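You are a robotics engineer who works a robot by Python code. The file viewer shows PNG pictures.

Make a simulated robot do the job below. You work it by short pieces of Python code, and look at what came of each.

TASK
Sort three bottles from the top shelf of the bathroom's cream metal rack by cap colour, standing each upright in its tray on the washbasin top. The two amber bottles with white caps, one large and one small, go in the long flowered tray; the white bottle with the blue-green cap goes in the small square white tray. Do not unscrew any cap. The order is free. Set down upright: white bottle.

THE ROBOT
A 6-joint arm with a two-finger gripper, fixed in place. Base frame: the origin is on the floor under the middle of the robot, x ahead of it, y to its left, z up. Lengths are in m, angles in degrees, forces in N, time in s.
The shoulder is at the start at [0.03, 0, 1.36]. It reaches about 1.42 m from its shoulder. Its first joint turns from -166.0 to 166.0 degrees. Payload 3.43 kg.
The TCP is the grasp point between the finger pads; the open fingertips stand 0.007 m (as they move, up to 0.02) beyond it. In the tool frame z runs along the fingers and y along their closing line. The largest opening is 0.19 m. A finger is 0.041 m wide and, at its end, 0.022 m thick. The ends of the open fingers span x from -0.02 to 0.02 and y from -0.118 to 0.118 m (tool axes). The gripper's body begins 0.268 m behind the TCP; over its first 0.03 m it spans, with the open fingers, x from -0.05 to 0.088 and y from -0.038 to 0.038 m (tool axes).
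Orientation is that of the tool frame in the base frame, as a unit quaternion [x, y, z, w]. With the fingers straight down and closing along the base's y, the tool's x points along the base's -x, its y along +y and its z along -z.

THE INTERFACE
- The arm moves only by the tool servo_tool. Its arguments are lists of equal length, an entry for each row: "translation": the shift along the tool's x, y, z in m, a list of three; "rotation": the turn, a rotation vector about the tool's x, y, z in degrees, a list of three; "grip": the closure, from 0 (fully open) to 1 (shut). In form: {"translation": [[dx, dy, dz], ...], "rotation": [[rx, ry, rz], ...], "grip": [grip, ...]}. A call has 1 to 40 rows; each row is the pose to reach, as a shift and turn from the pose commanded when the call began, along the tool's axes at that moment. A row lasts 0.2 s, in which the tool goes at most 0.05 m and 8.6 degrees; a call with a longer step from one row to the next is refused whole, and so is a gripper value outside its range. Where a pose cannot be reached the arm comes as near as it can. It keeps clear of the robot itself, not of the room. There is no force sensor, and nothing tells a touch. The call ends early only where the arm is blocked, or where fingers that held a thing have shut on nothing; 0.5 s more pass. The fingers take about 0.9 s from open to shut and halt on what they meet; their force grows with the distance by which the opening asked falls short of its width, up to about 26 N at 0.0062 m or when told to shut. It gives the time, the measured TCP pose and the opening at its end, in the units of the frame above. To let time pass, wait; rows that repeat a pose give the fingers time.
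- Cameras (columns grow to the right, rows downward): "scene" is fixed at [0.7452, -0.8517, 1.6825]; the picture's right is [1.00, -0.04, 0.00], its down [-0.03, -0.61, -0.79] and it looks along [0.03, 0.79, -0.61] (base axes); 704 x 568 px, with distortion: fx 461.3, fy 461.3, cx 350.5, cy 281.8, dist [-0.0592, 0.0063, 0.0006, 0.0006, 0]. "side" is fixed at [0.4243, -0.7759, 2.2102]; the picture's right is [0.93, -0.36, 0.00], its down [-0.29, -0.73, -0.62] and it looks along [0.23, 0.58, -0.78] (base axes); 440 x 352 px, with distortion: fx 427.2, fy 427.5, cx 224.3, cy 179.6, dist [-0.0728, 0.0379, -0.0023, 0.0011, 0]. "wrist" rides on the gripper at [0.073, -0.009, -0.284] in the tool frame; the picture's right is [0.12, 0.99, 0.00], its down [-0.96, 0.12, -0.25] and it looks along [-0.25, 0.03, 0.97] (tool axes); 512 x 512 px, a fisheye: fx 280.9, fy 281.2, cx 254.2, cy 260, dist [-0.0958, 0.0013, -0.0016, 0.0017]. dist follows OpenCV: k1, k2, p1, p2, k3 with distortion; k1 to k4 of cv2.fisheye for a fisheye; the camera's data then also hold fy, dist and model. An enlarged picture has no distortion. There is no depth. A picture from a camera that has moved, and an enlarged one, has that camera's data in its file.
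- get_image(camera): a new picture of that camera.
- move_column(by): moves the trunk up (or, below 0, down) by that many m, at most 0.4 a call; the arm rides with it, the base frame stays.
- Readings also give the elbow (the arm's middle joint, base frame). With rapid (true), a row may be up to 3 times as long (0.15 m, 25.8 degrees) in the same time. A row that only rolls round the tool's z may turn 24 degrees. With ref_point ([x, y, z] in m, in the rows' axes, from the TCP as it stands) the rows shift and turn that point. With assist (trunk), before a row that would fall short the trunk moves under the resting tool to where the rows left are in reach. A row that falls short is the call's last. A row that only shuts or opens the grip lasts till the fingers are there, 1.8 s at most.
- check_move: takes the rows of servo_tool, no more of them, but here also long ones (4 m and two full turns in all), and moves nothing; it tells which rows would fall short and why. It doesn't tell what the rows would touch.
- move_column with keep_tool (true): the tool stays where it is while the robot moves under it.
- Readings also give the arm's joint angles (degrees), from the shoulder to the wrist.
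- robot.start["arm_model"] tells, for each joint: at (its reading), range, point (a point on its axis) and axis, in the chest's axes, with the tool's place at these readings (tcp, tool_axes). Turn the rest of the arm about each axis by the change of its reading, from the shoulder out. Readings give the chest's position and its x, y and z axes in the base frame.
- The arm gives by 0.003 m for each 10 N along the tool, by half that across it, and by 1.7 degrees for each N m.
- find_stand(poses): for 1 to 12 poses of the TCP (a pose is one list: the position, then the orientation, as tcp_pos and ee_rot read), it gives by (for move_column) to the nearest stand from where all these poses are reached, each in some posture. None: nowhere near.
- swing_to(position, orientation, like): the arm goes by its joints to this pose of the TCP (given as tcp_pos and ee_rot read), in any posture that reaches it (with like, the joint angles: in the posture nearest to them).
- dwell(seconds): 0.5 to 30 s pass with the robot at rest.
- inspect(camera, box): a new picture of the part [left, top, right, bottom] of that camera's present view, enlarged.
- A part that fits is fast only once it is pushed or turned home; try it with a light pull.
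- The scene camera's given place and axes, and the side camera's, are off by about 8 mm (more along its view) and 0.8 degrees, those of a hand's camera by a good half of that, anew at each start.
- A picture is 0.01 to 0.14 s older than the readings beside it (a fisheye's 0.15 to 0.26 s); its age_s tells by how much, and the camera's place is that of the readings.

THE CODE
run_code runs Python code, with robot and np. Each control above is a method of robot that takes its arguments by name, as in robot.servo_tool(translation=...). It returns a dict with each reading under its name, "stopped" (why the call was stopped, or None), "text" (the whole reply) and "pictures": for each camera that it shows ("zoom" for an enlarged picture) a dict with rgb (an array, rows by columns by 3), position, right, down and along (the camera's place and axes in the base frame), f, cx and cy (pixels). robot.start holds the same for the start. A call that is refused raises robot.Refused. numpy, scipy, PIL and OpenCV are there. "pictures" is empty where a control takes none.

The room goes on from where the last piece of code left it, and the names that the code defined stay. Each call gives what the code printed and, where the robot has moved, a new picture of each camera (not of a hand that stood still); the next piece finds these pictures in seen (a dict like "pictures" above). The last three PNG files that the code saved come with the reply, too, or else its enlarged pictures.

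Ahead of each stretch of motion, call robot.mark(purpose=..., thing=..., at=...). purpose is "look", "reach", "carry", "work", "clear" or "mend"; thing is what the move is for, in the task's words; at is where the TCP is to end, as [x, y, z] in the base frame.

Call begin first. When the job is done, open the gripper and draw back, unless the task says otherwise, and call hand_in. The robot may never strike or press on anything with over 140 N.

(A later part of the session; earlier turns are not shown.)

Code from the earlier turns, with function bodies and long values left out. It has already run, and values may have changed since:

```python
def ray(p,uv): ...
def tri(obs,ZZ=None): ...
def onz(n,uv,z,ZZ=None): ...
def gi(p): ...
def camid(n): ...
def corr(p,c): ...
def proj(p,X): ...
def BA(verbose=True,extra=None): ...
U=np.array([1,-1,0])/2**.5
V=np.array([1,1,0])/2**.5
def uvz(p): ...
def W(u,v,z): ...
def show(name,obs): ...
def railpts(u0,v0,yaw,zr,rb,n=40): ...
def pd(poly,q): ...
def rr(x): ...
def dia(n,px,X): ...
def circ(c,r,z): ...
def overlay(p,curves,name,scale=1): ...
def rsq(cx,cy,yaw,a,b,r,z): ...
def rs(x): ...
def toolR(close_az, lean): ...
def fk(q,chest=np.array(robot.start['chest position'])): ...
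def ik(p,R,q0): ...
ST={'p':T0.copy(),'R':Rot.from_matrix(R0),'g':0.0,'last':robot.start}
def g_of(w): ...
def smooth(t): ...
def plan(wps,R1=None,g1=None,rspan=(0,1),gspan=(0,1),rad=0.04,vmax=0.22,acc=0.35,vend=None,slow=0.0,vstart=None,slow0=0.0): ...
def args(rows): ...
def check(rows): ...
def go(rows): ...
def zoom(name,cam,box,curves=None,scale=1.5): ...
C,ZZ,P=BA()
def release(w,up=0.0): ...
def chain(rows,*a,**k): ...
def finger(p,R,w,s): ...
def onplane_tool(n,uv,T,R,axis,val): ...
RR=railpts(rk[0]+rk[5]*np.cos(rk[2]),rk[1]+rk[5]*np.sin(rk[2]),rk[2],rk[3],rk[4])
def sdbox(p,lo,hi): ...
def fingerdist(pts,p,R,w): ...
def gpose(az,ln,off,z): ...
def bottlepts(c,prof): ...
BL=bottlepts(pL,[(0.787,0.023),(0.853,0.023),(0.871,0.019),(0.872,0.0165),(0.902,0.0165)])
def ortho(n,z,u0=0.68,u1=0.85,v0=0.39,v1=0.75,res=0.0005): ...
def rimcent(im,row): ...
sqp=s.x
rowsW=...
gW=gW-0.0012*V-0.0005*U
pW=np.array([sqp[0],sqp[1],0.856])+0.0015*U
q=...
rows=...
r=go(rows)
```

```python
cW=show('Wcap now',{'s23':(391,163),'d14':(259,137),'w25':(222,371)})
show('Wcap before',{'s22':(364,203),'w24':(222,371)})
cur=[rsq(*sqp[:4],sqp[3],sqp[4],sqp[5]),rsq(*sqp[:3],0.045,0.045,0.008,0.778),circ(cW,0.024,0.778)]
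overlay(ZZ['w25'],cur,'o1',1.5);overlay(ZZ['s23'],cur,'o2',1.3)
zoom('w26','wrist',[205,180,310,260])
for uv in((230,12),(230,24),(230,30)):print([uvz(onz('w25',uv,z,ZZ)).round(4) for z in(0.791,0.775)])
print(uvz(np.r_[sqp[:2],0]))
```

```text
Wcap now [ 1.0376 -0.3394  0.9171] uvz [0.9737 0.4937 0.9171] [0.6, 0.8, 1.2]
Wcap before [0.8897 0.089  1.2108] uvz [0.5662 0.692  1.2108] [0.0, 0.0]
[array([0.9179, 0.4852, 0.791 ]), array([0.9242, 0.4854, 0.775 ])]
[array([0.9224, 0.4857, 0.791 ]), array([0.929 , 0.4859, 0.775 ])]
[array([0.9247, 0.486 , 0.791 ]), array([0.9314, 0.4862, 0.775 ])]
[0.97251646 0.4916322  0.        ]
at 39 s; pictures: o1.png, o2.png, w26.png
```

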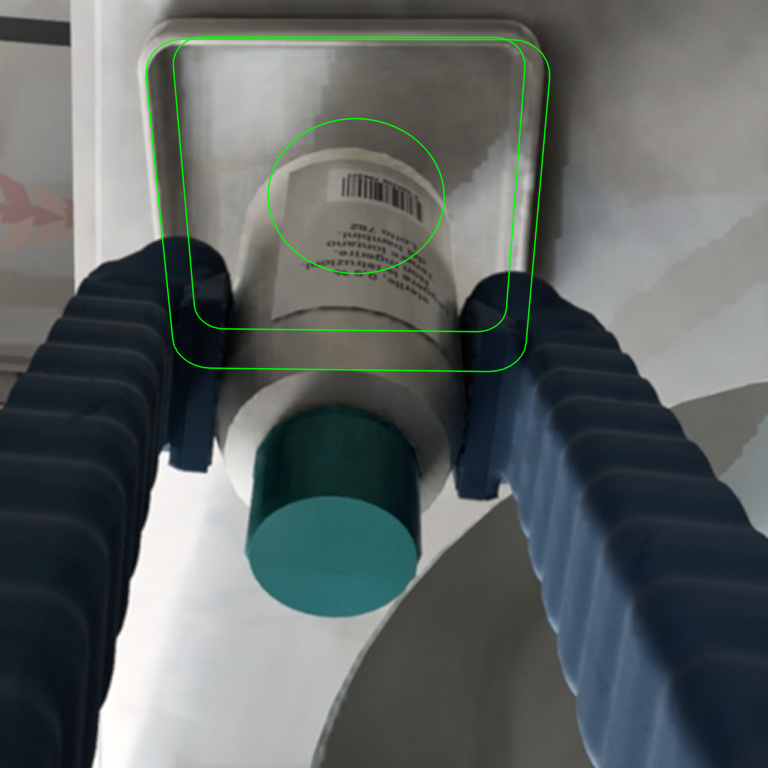

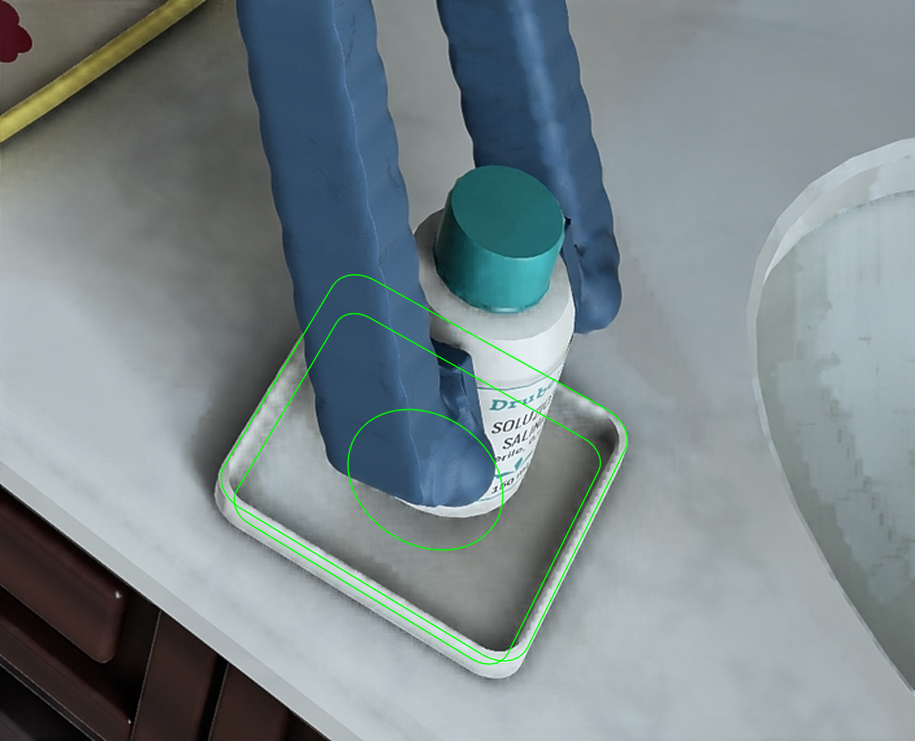

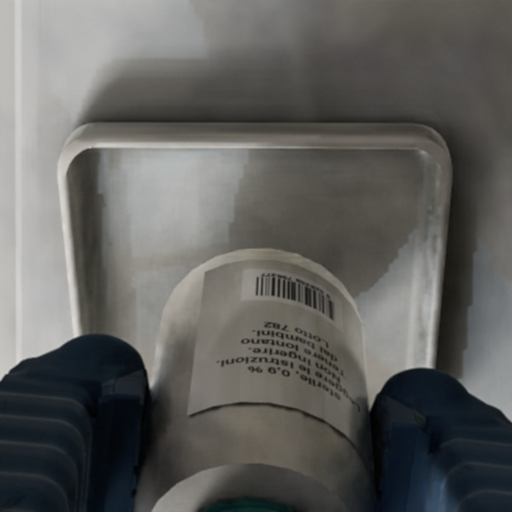

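```python
pW2=pW-0.001*U-0.002*V;pW2[2]=0.8345
robot.mark(purpose='carry',thing='white bottle',at=pW2.tolist())
r=go(plan([pW2],vmax=0.04,acc=0.1))
zoom('w27','wrist',[190,190,340,340])
zoom('s24','scene',[430,400,530,505]);
```

```text
time: 40.0
tcp_pos: [1.0364, -0.3428, 0.8425]
ee_rot: [0.377, 0.906, -0.073, 0.18]
width: 0.0522
joint angles: [14.5, 74.8, 0.0, 54.6, -20.8, 32.8, 46.4]
elbow: [0.5766, -0.1385, 1.4645]
joints allow a turn about the tool's z of: [120.0, -220.0]
trunk travel left (down, up): [-0.337, 0.103]
chest position: [-0.0002, 0.001, 1.3576]
chest axes: [[1.0, 0.0, -0.0001], [0.0, 1.0, -0.0003], [0.0001, 0.0003, 1.0]]
stopped: None err mm [ 2.2 -1.   8. ] deg [-0.14 -0.42 -0.15]
at 40 s; pictures: scene, wrist, side, w27.png, s24.png
```

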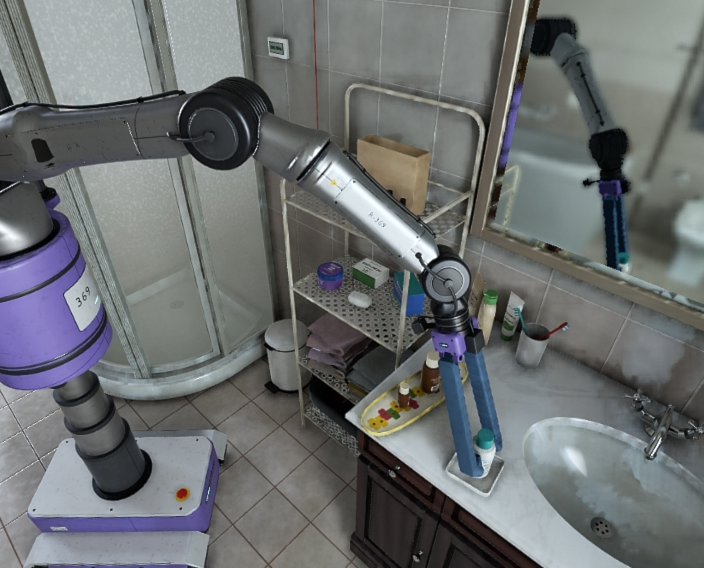

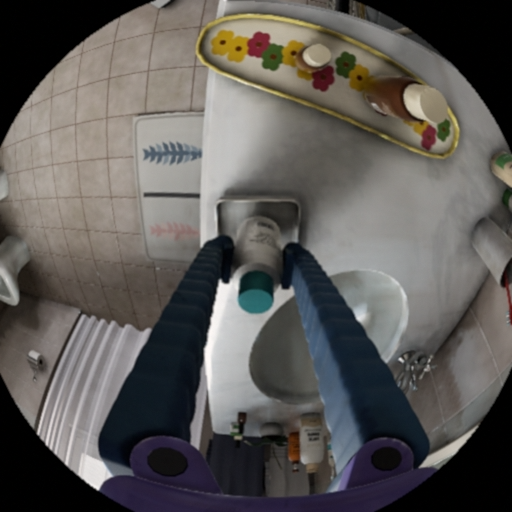

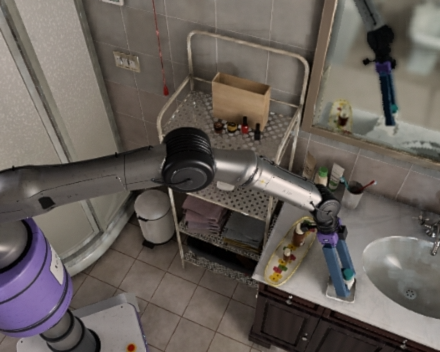

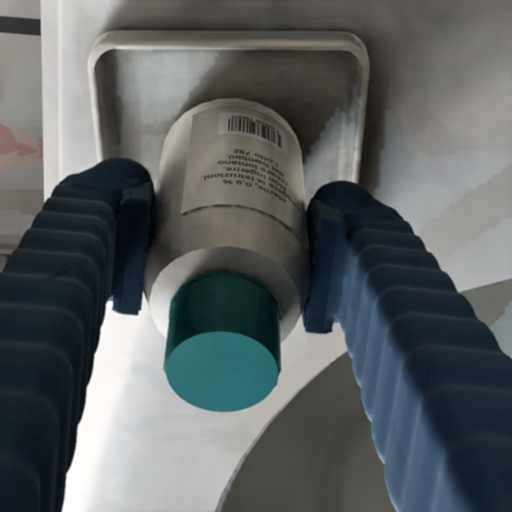

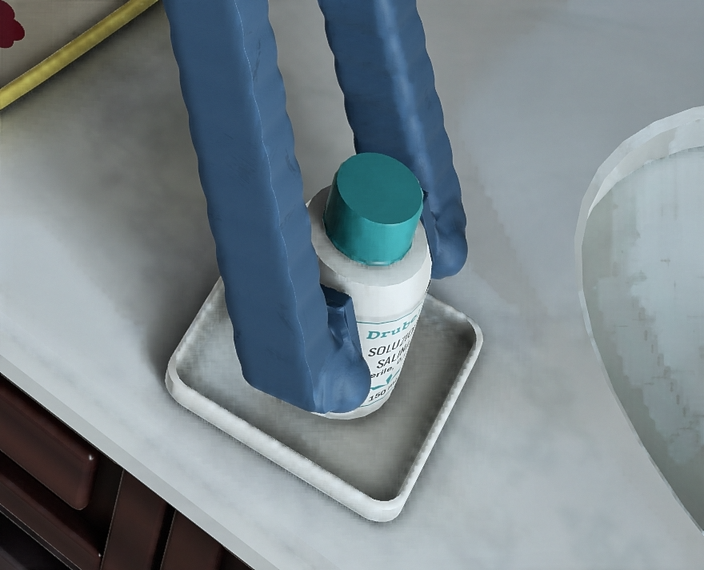

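```python
p=pW2+np.array([0.0015,-0.0007,0.0072])
end=p-ST['R'].apply([0,0,0.13])+[0,0,0.06]
rows=[(p,ST['R'],ST['g']),(p,ST['R'],g_of(0.09))]
rows=chain(rows,[end],None,g_of(0.11),vmax=0.18,acc=0.35)
c=check(rows)
robot.mark(purpose='clear',thing='white bottle',at=end.tolist())
r=go(rows)
zoom('s25','scene',[345,335,535,505]);zoom('s26','scene',[270,110,450,290]);zoom('w28','wrist',[170,80,400,300]);
```

```text
10 rows; every row is in reach
time: 42.8
tcp_pos: [1.0009, -0.3089, 1.0217]
ee_rot: [0.375, 0.907, -0.075, 0.175]
width: 0.1098
joint angles: [12.9, 58.0, 0.0, 67.6, -19.5, 37.2, 45.9]
elbow: [0.526, -0.1143, 1.6244]
joints allow a turn about the tool's z of: [120.0, -210.0]
trunk travel left (down, up): [-0.337, 0.103]
chest position: [0.0009, 0.0011, 1.358]
chest axes: [[1.0, 0.0, -0.0012], [0.0, 1.0, 0.0001], [0.0012, -0.0001, 1.0]]
stopped: None err mm [-0.4 -0.8 -0.5] deg [-0.16  0.23  0.02]
at 43 s; pictures: scene, wrist, side, s25.png, s26.png, w28.png
```

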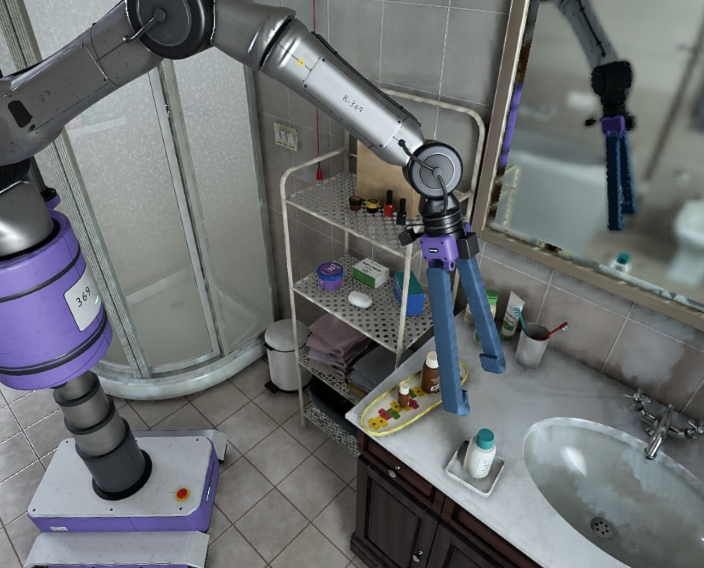

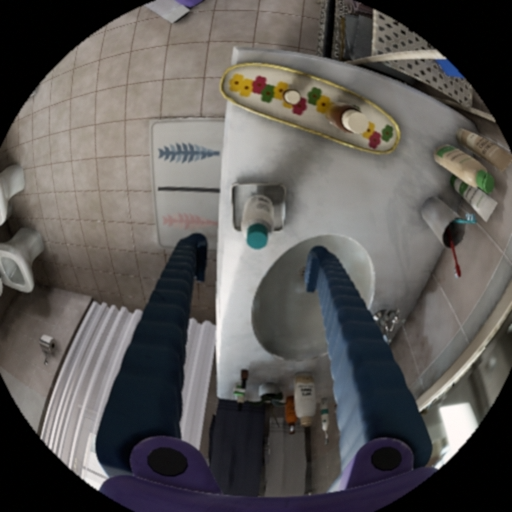

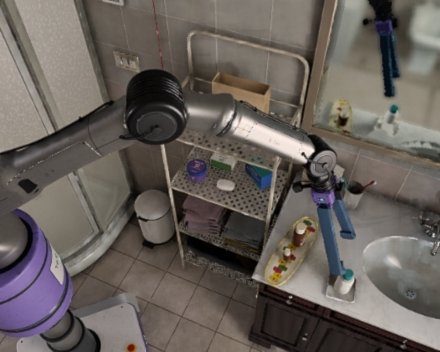

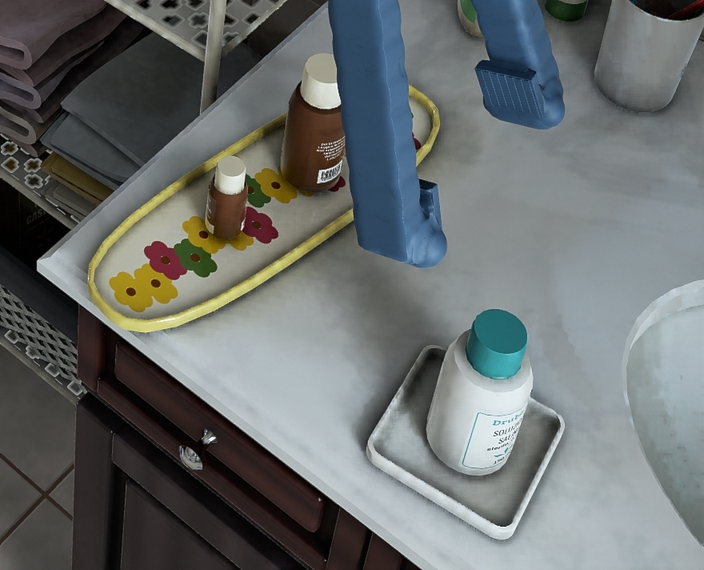

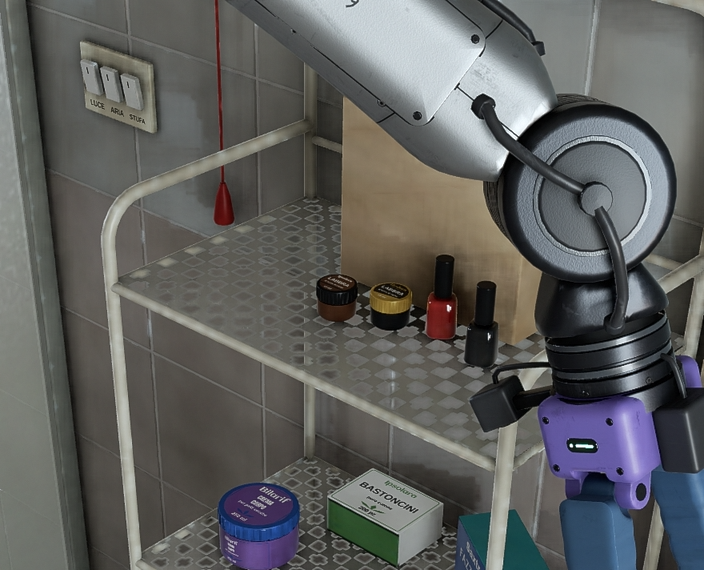

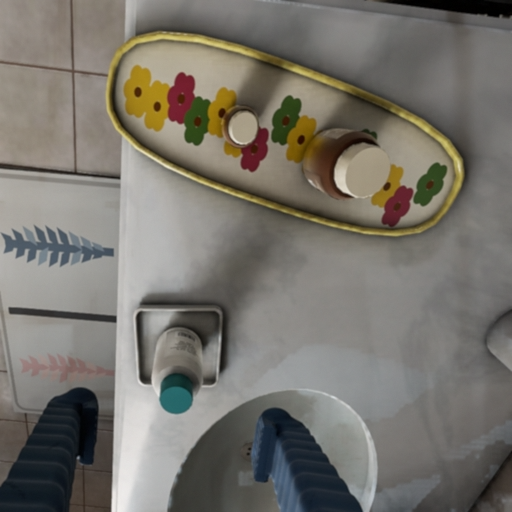

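Request:
hand_in()

```text
Handed in.
```

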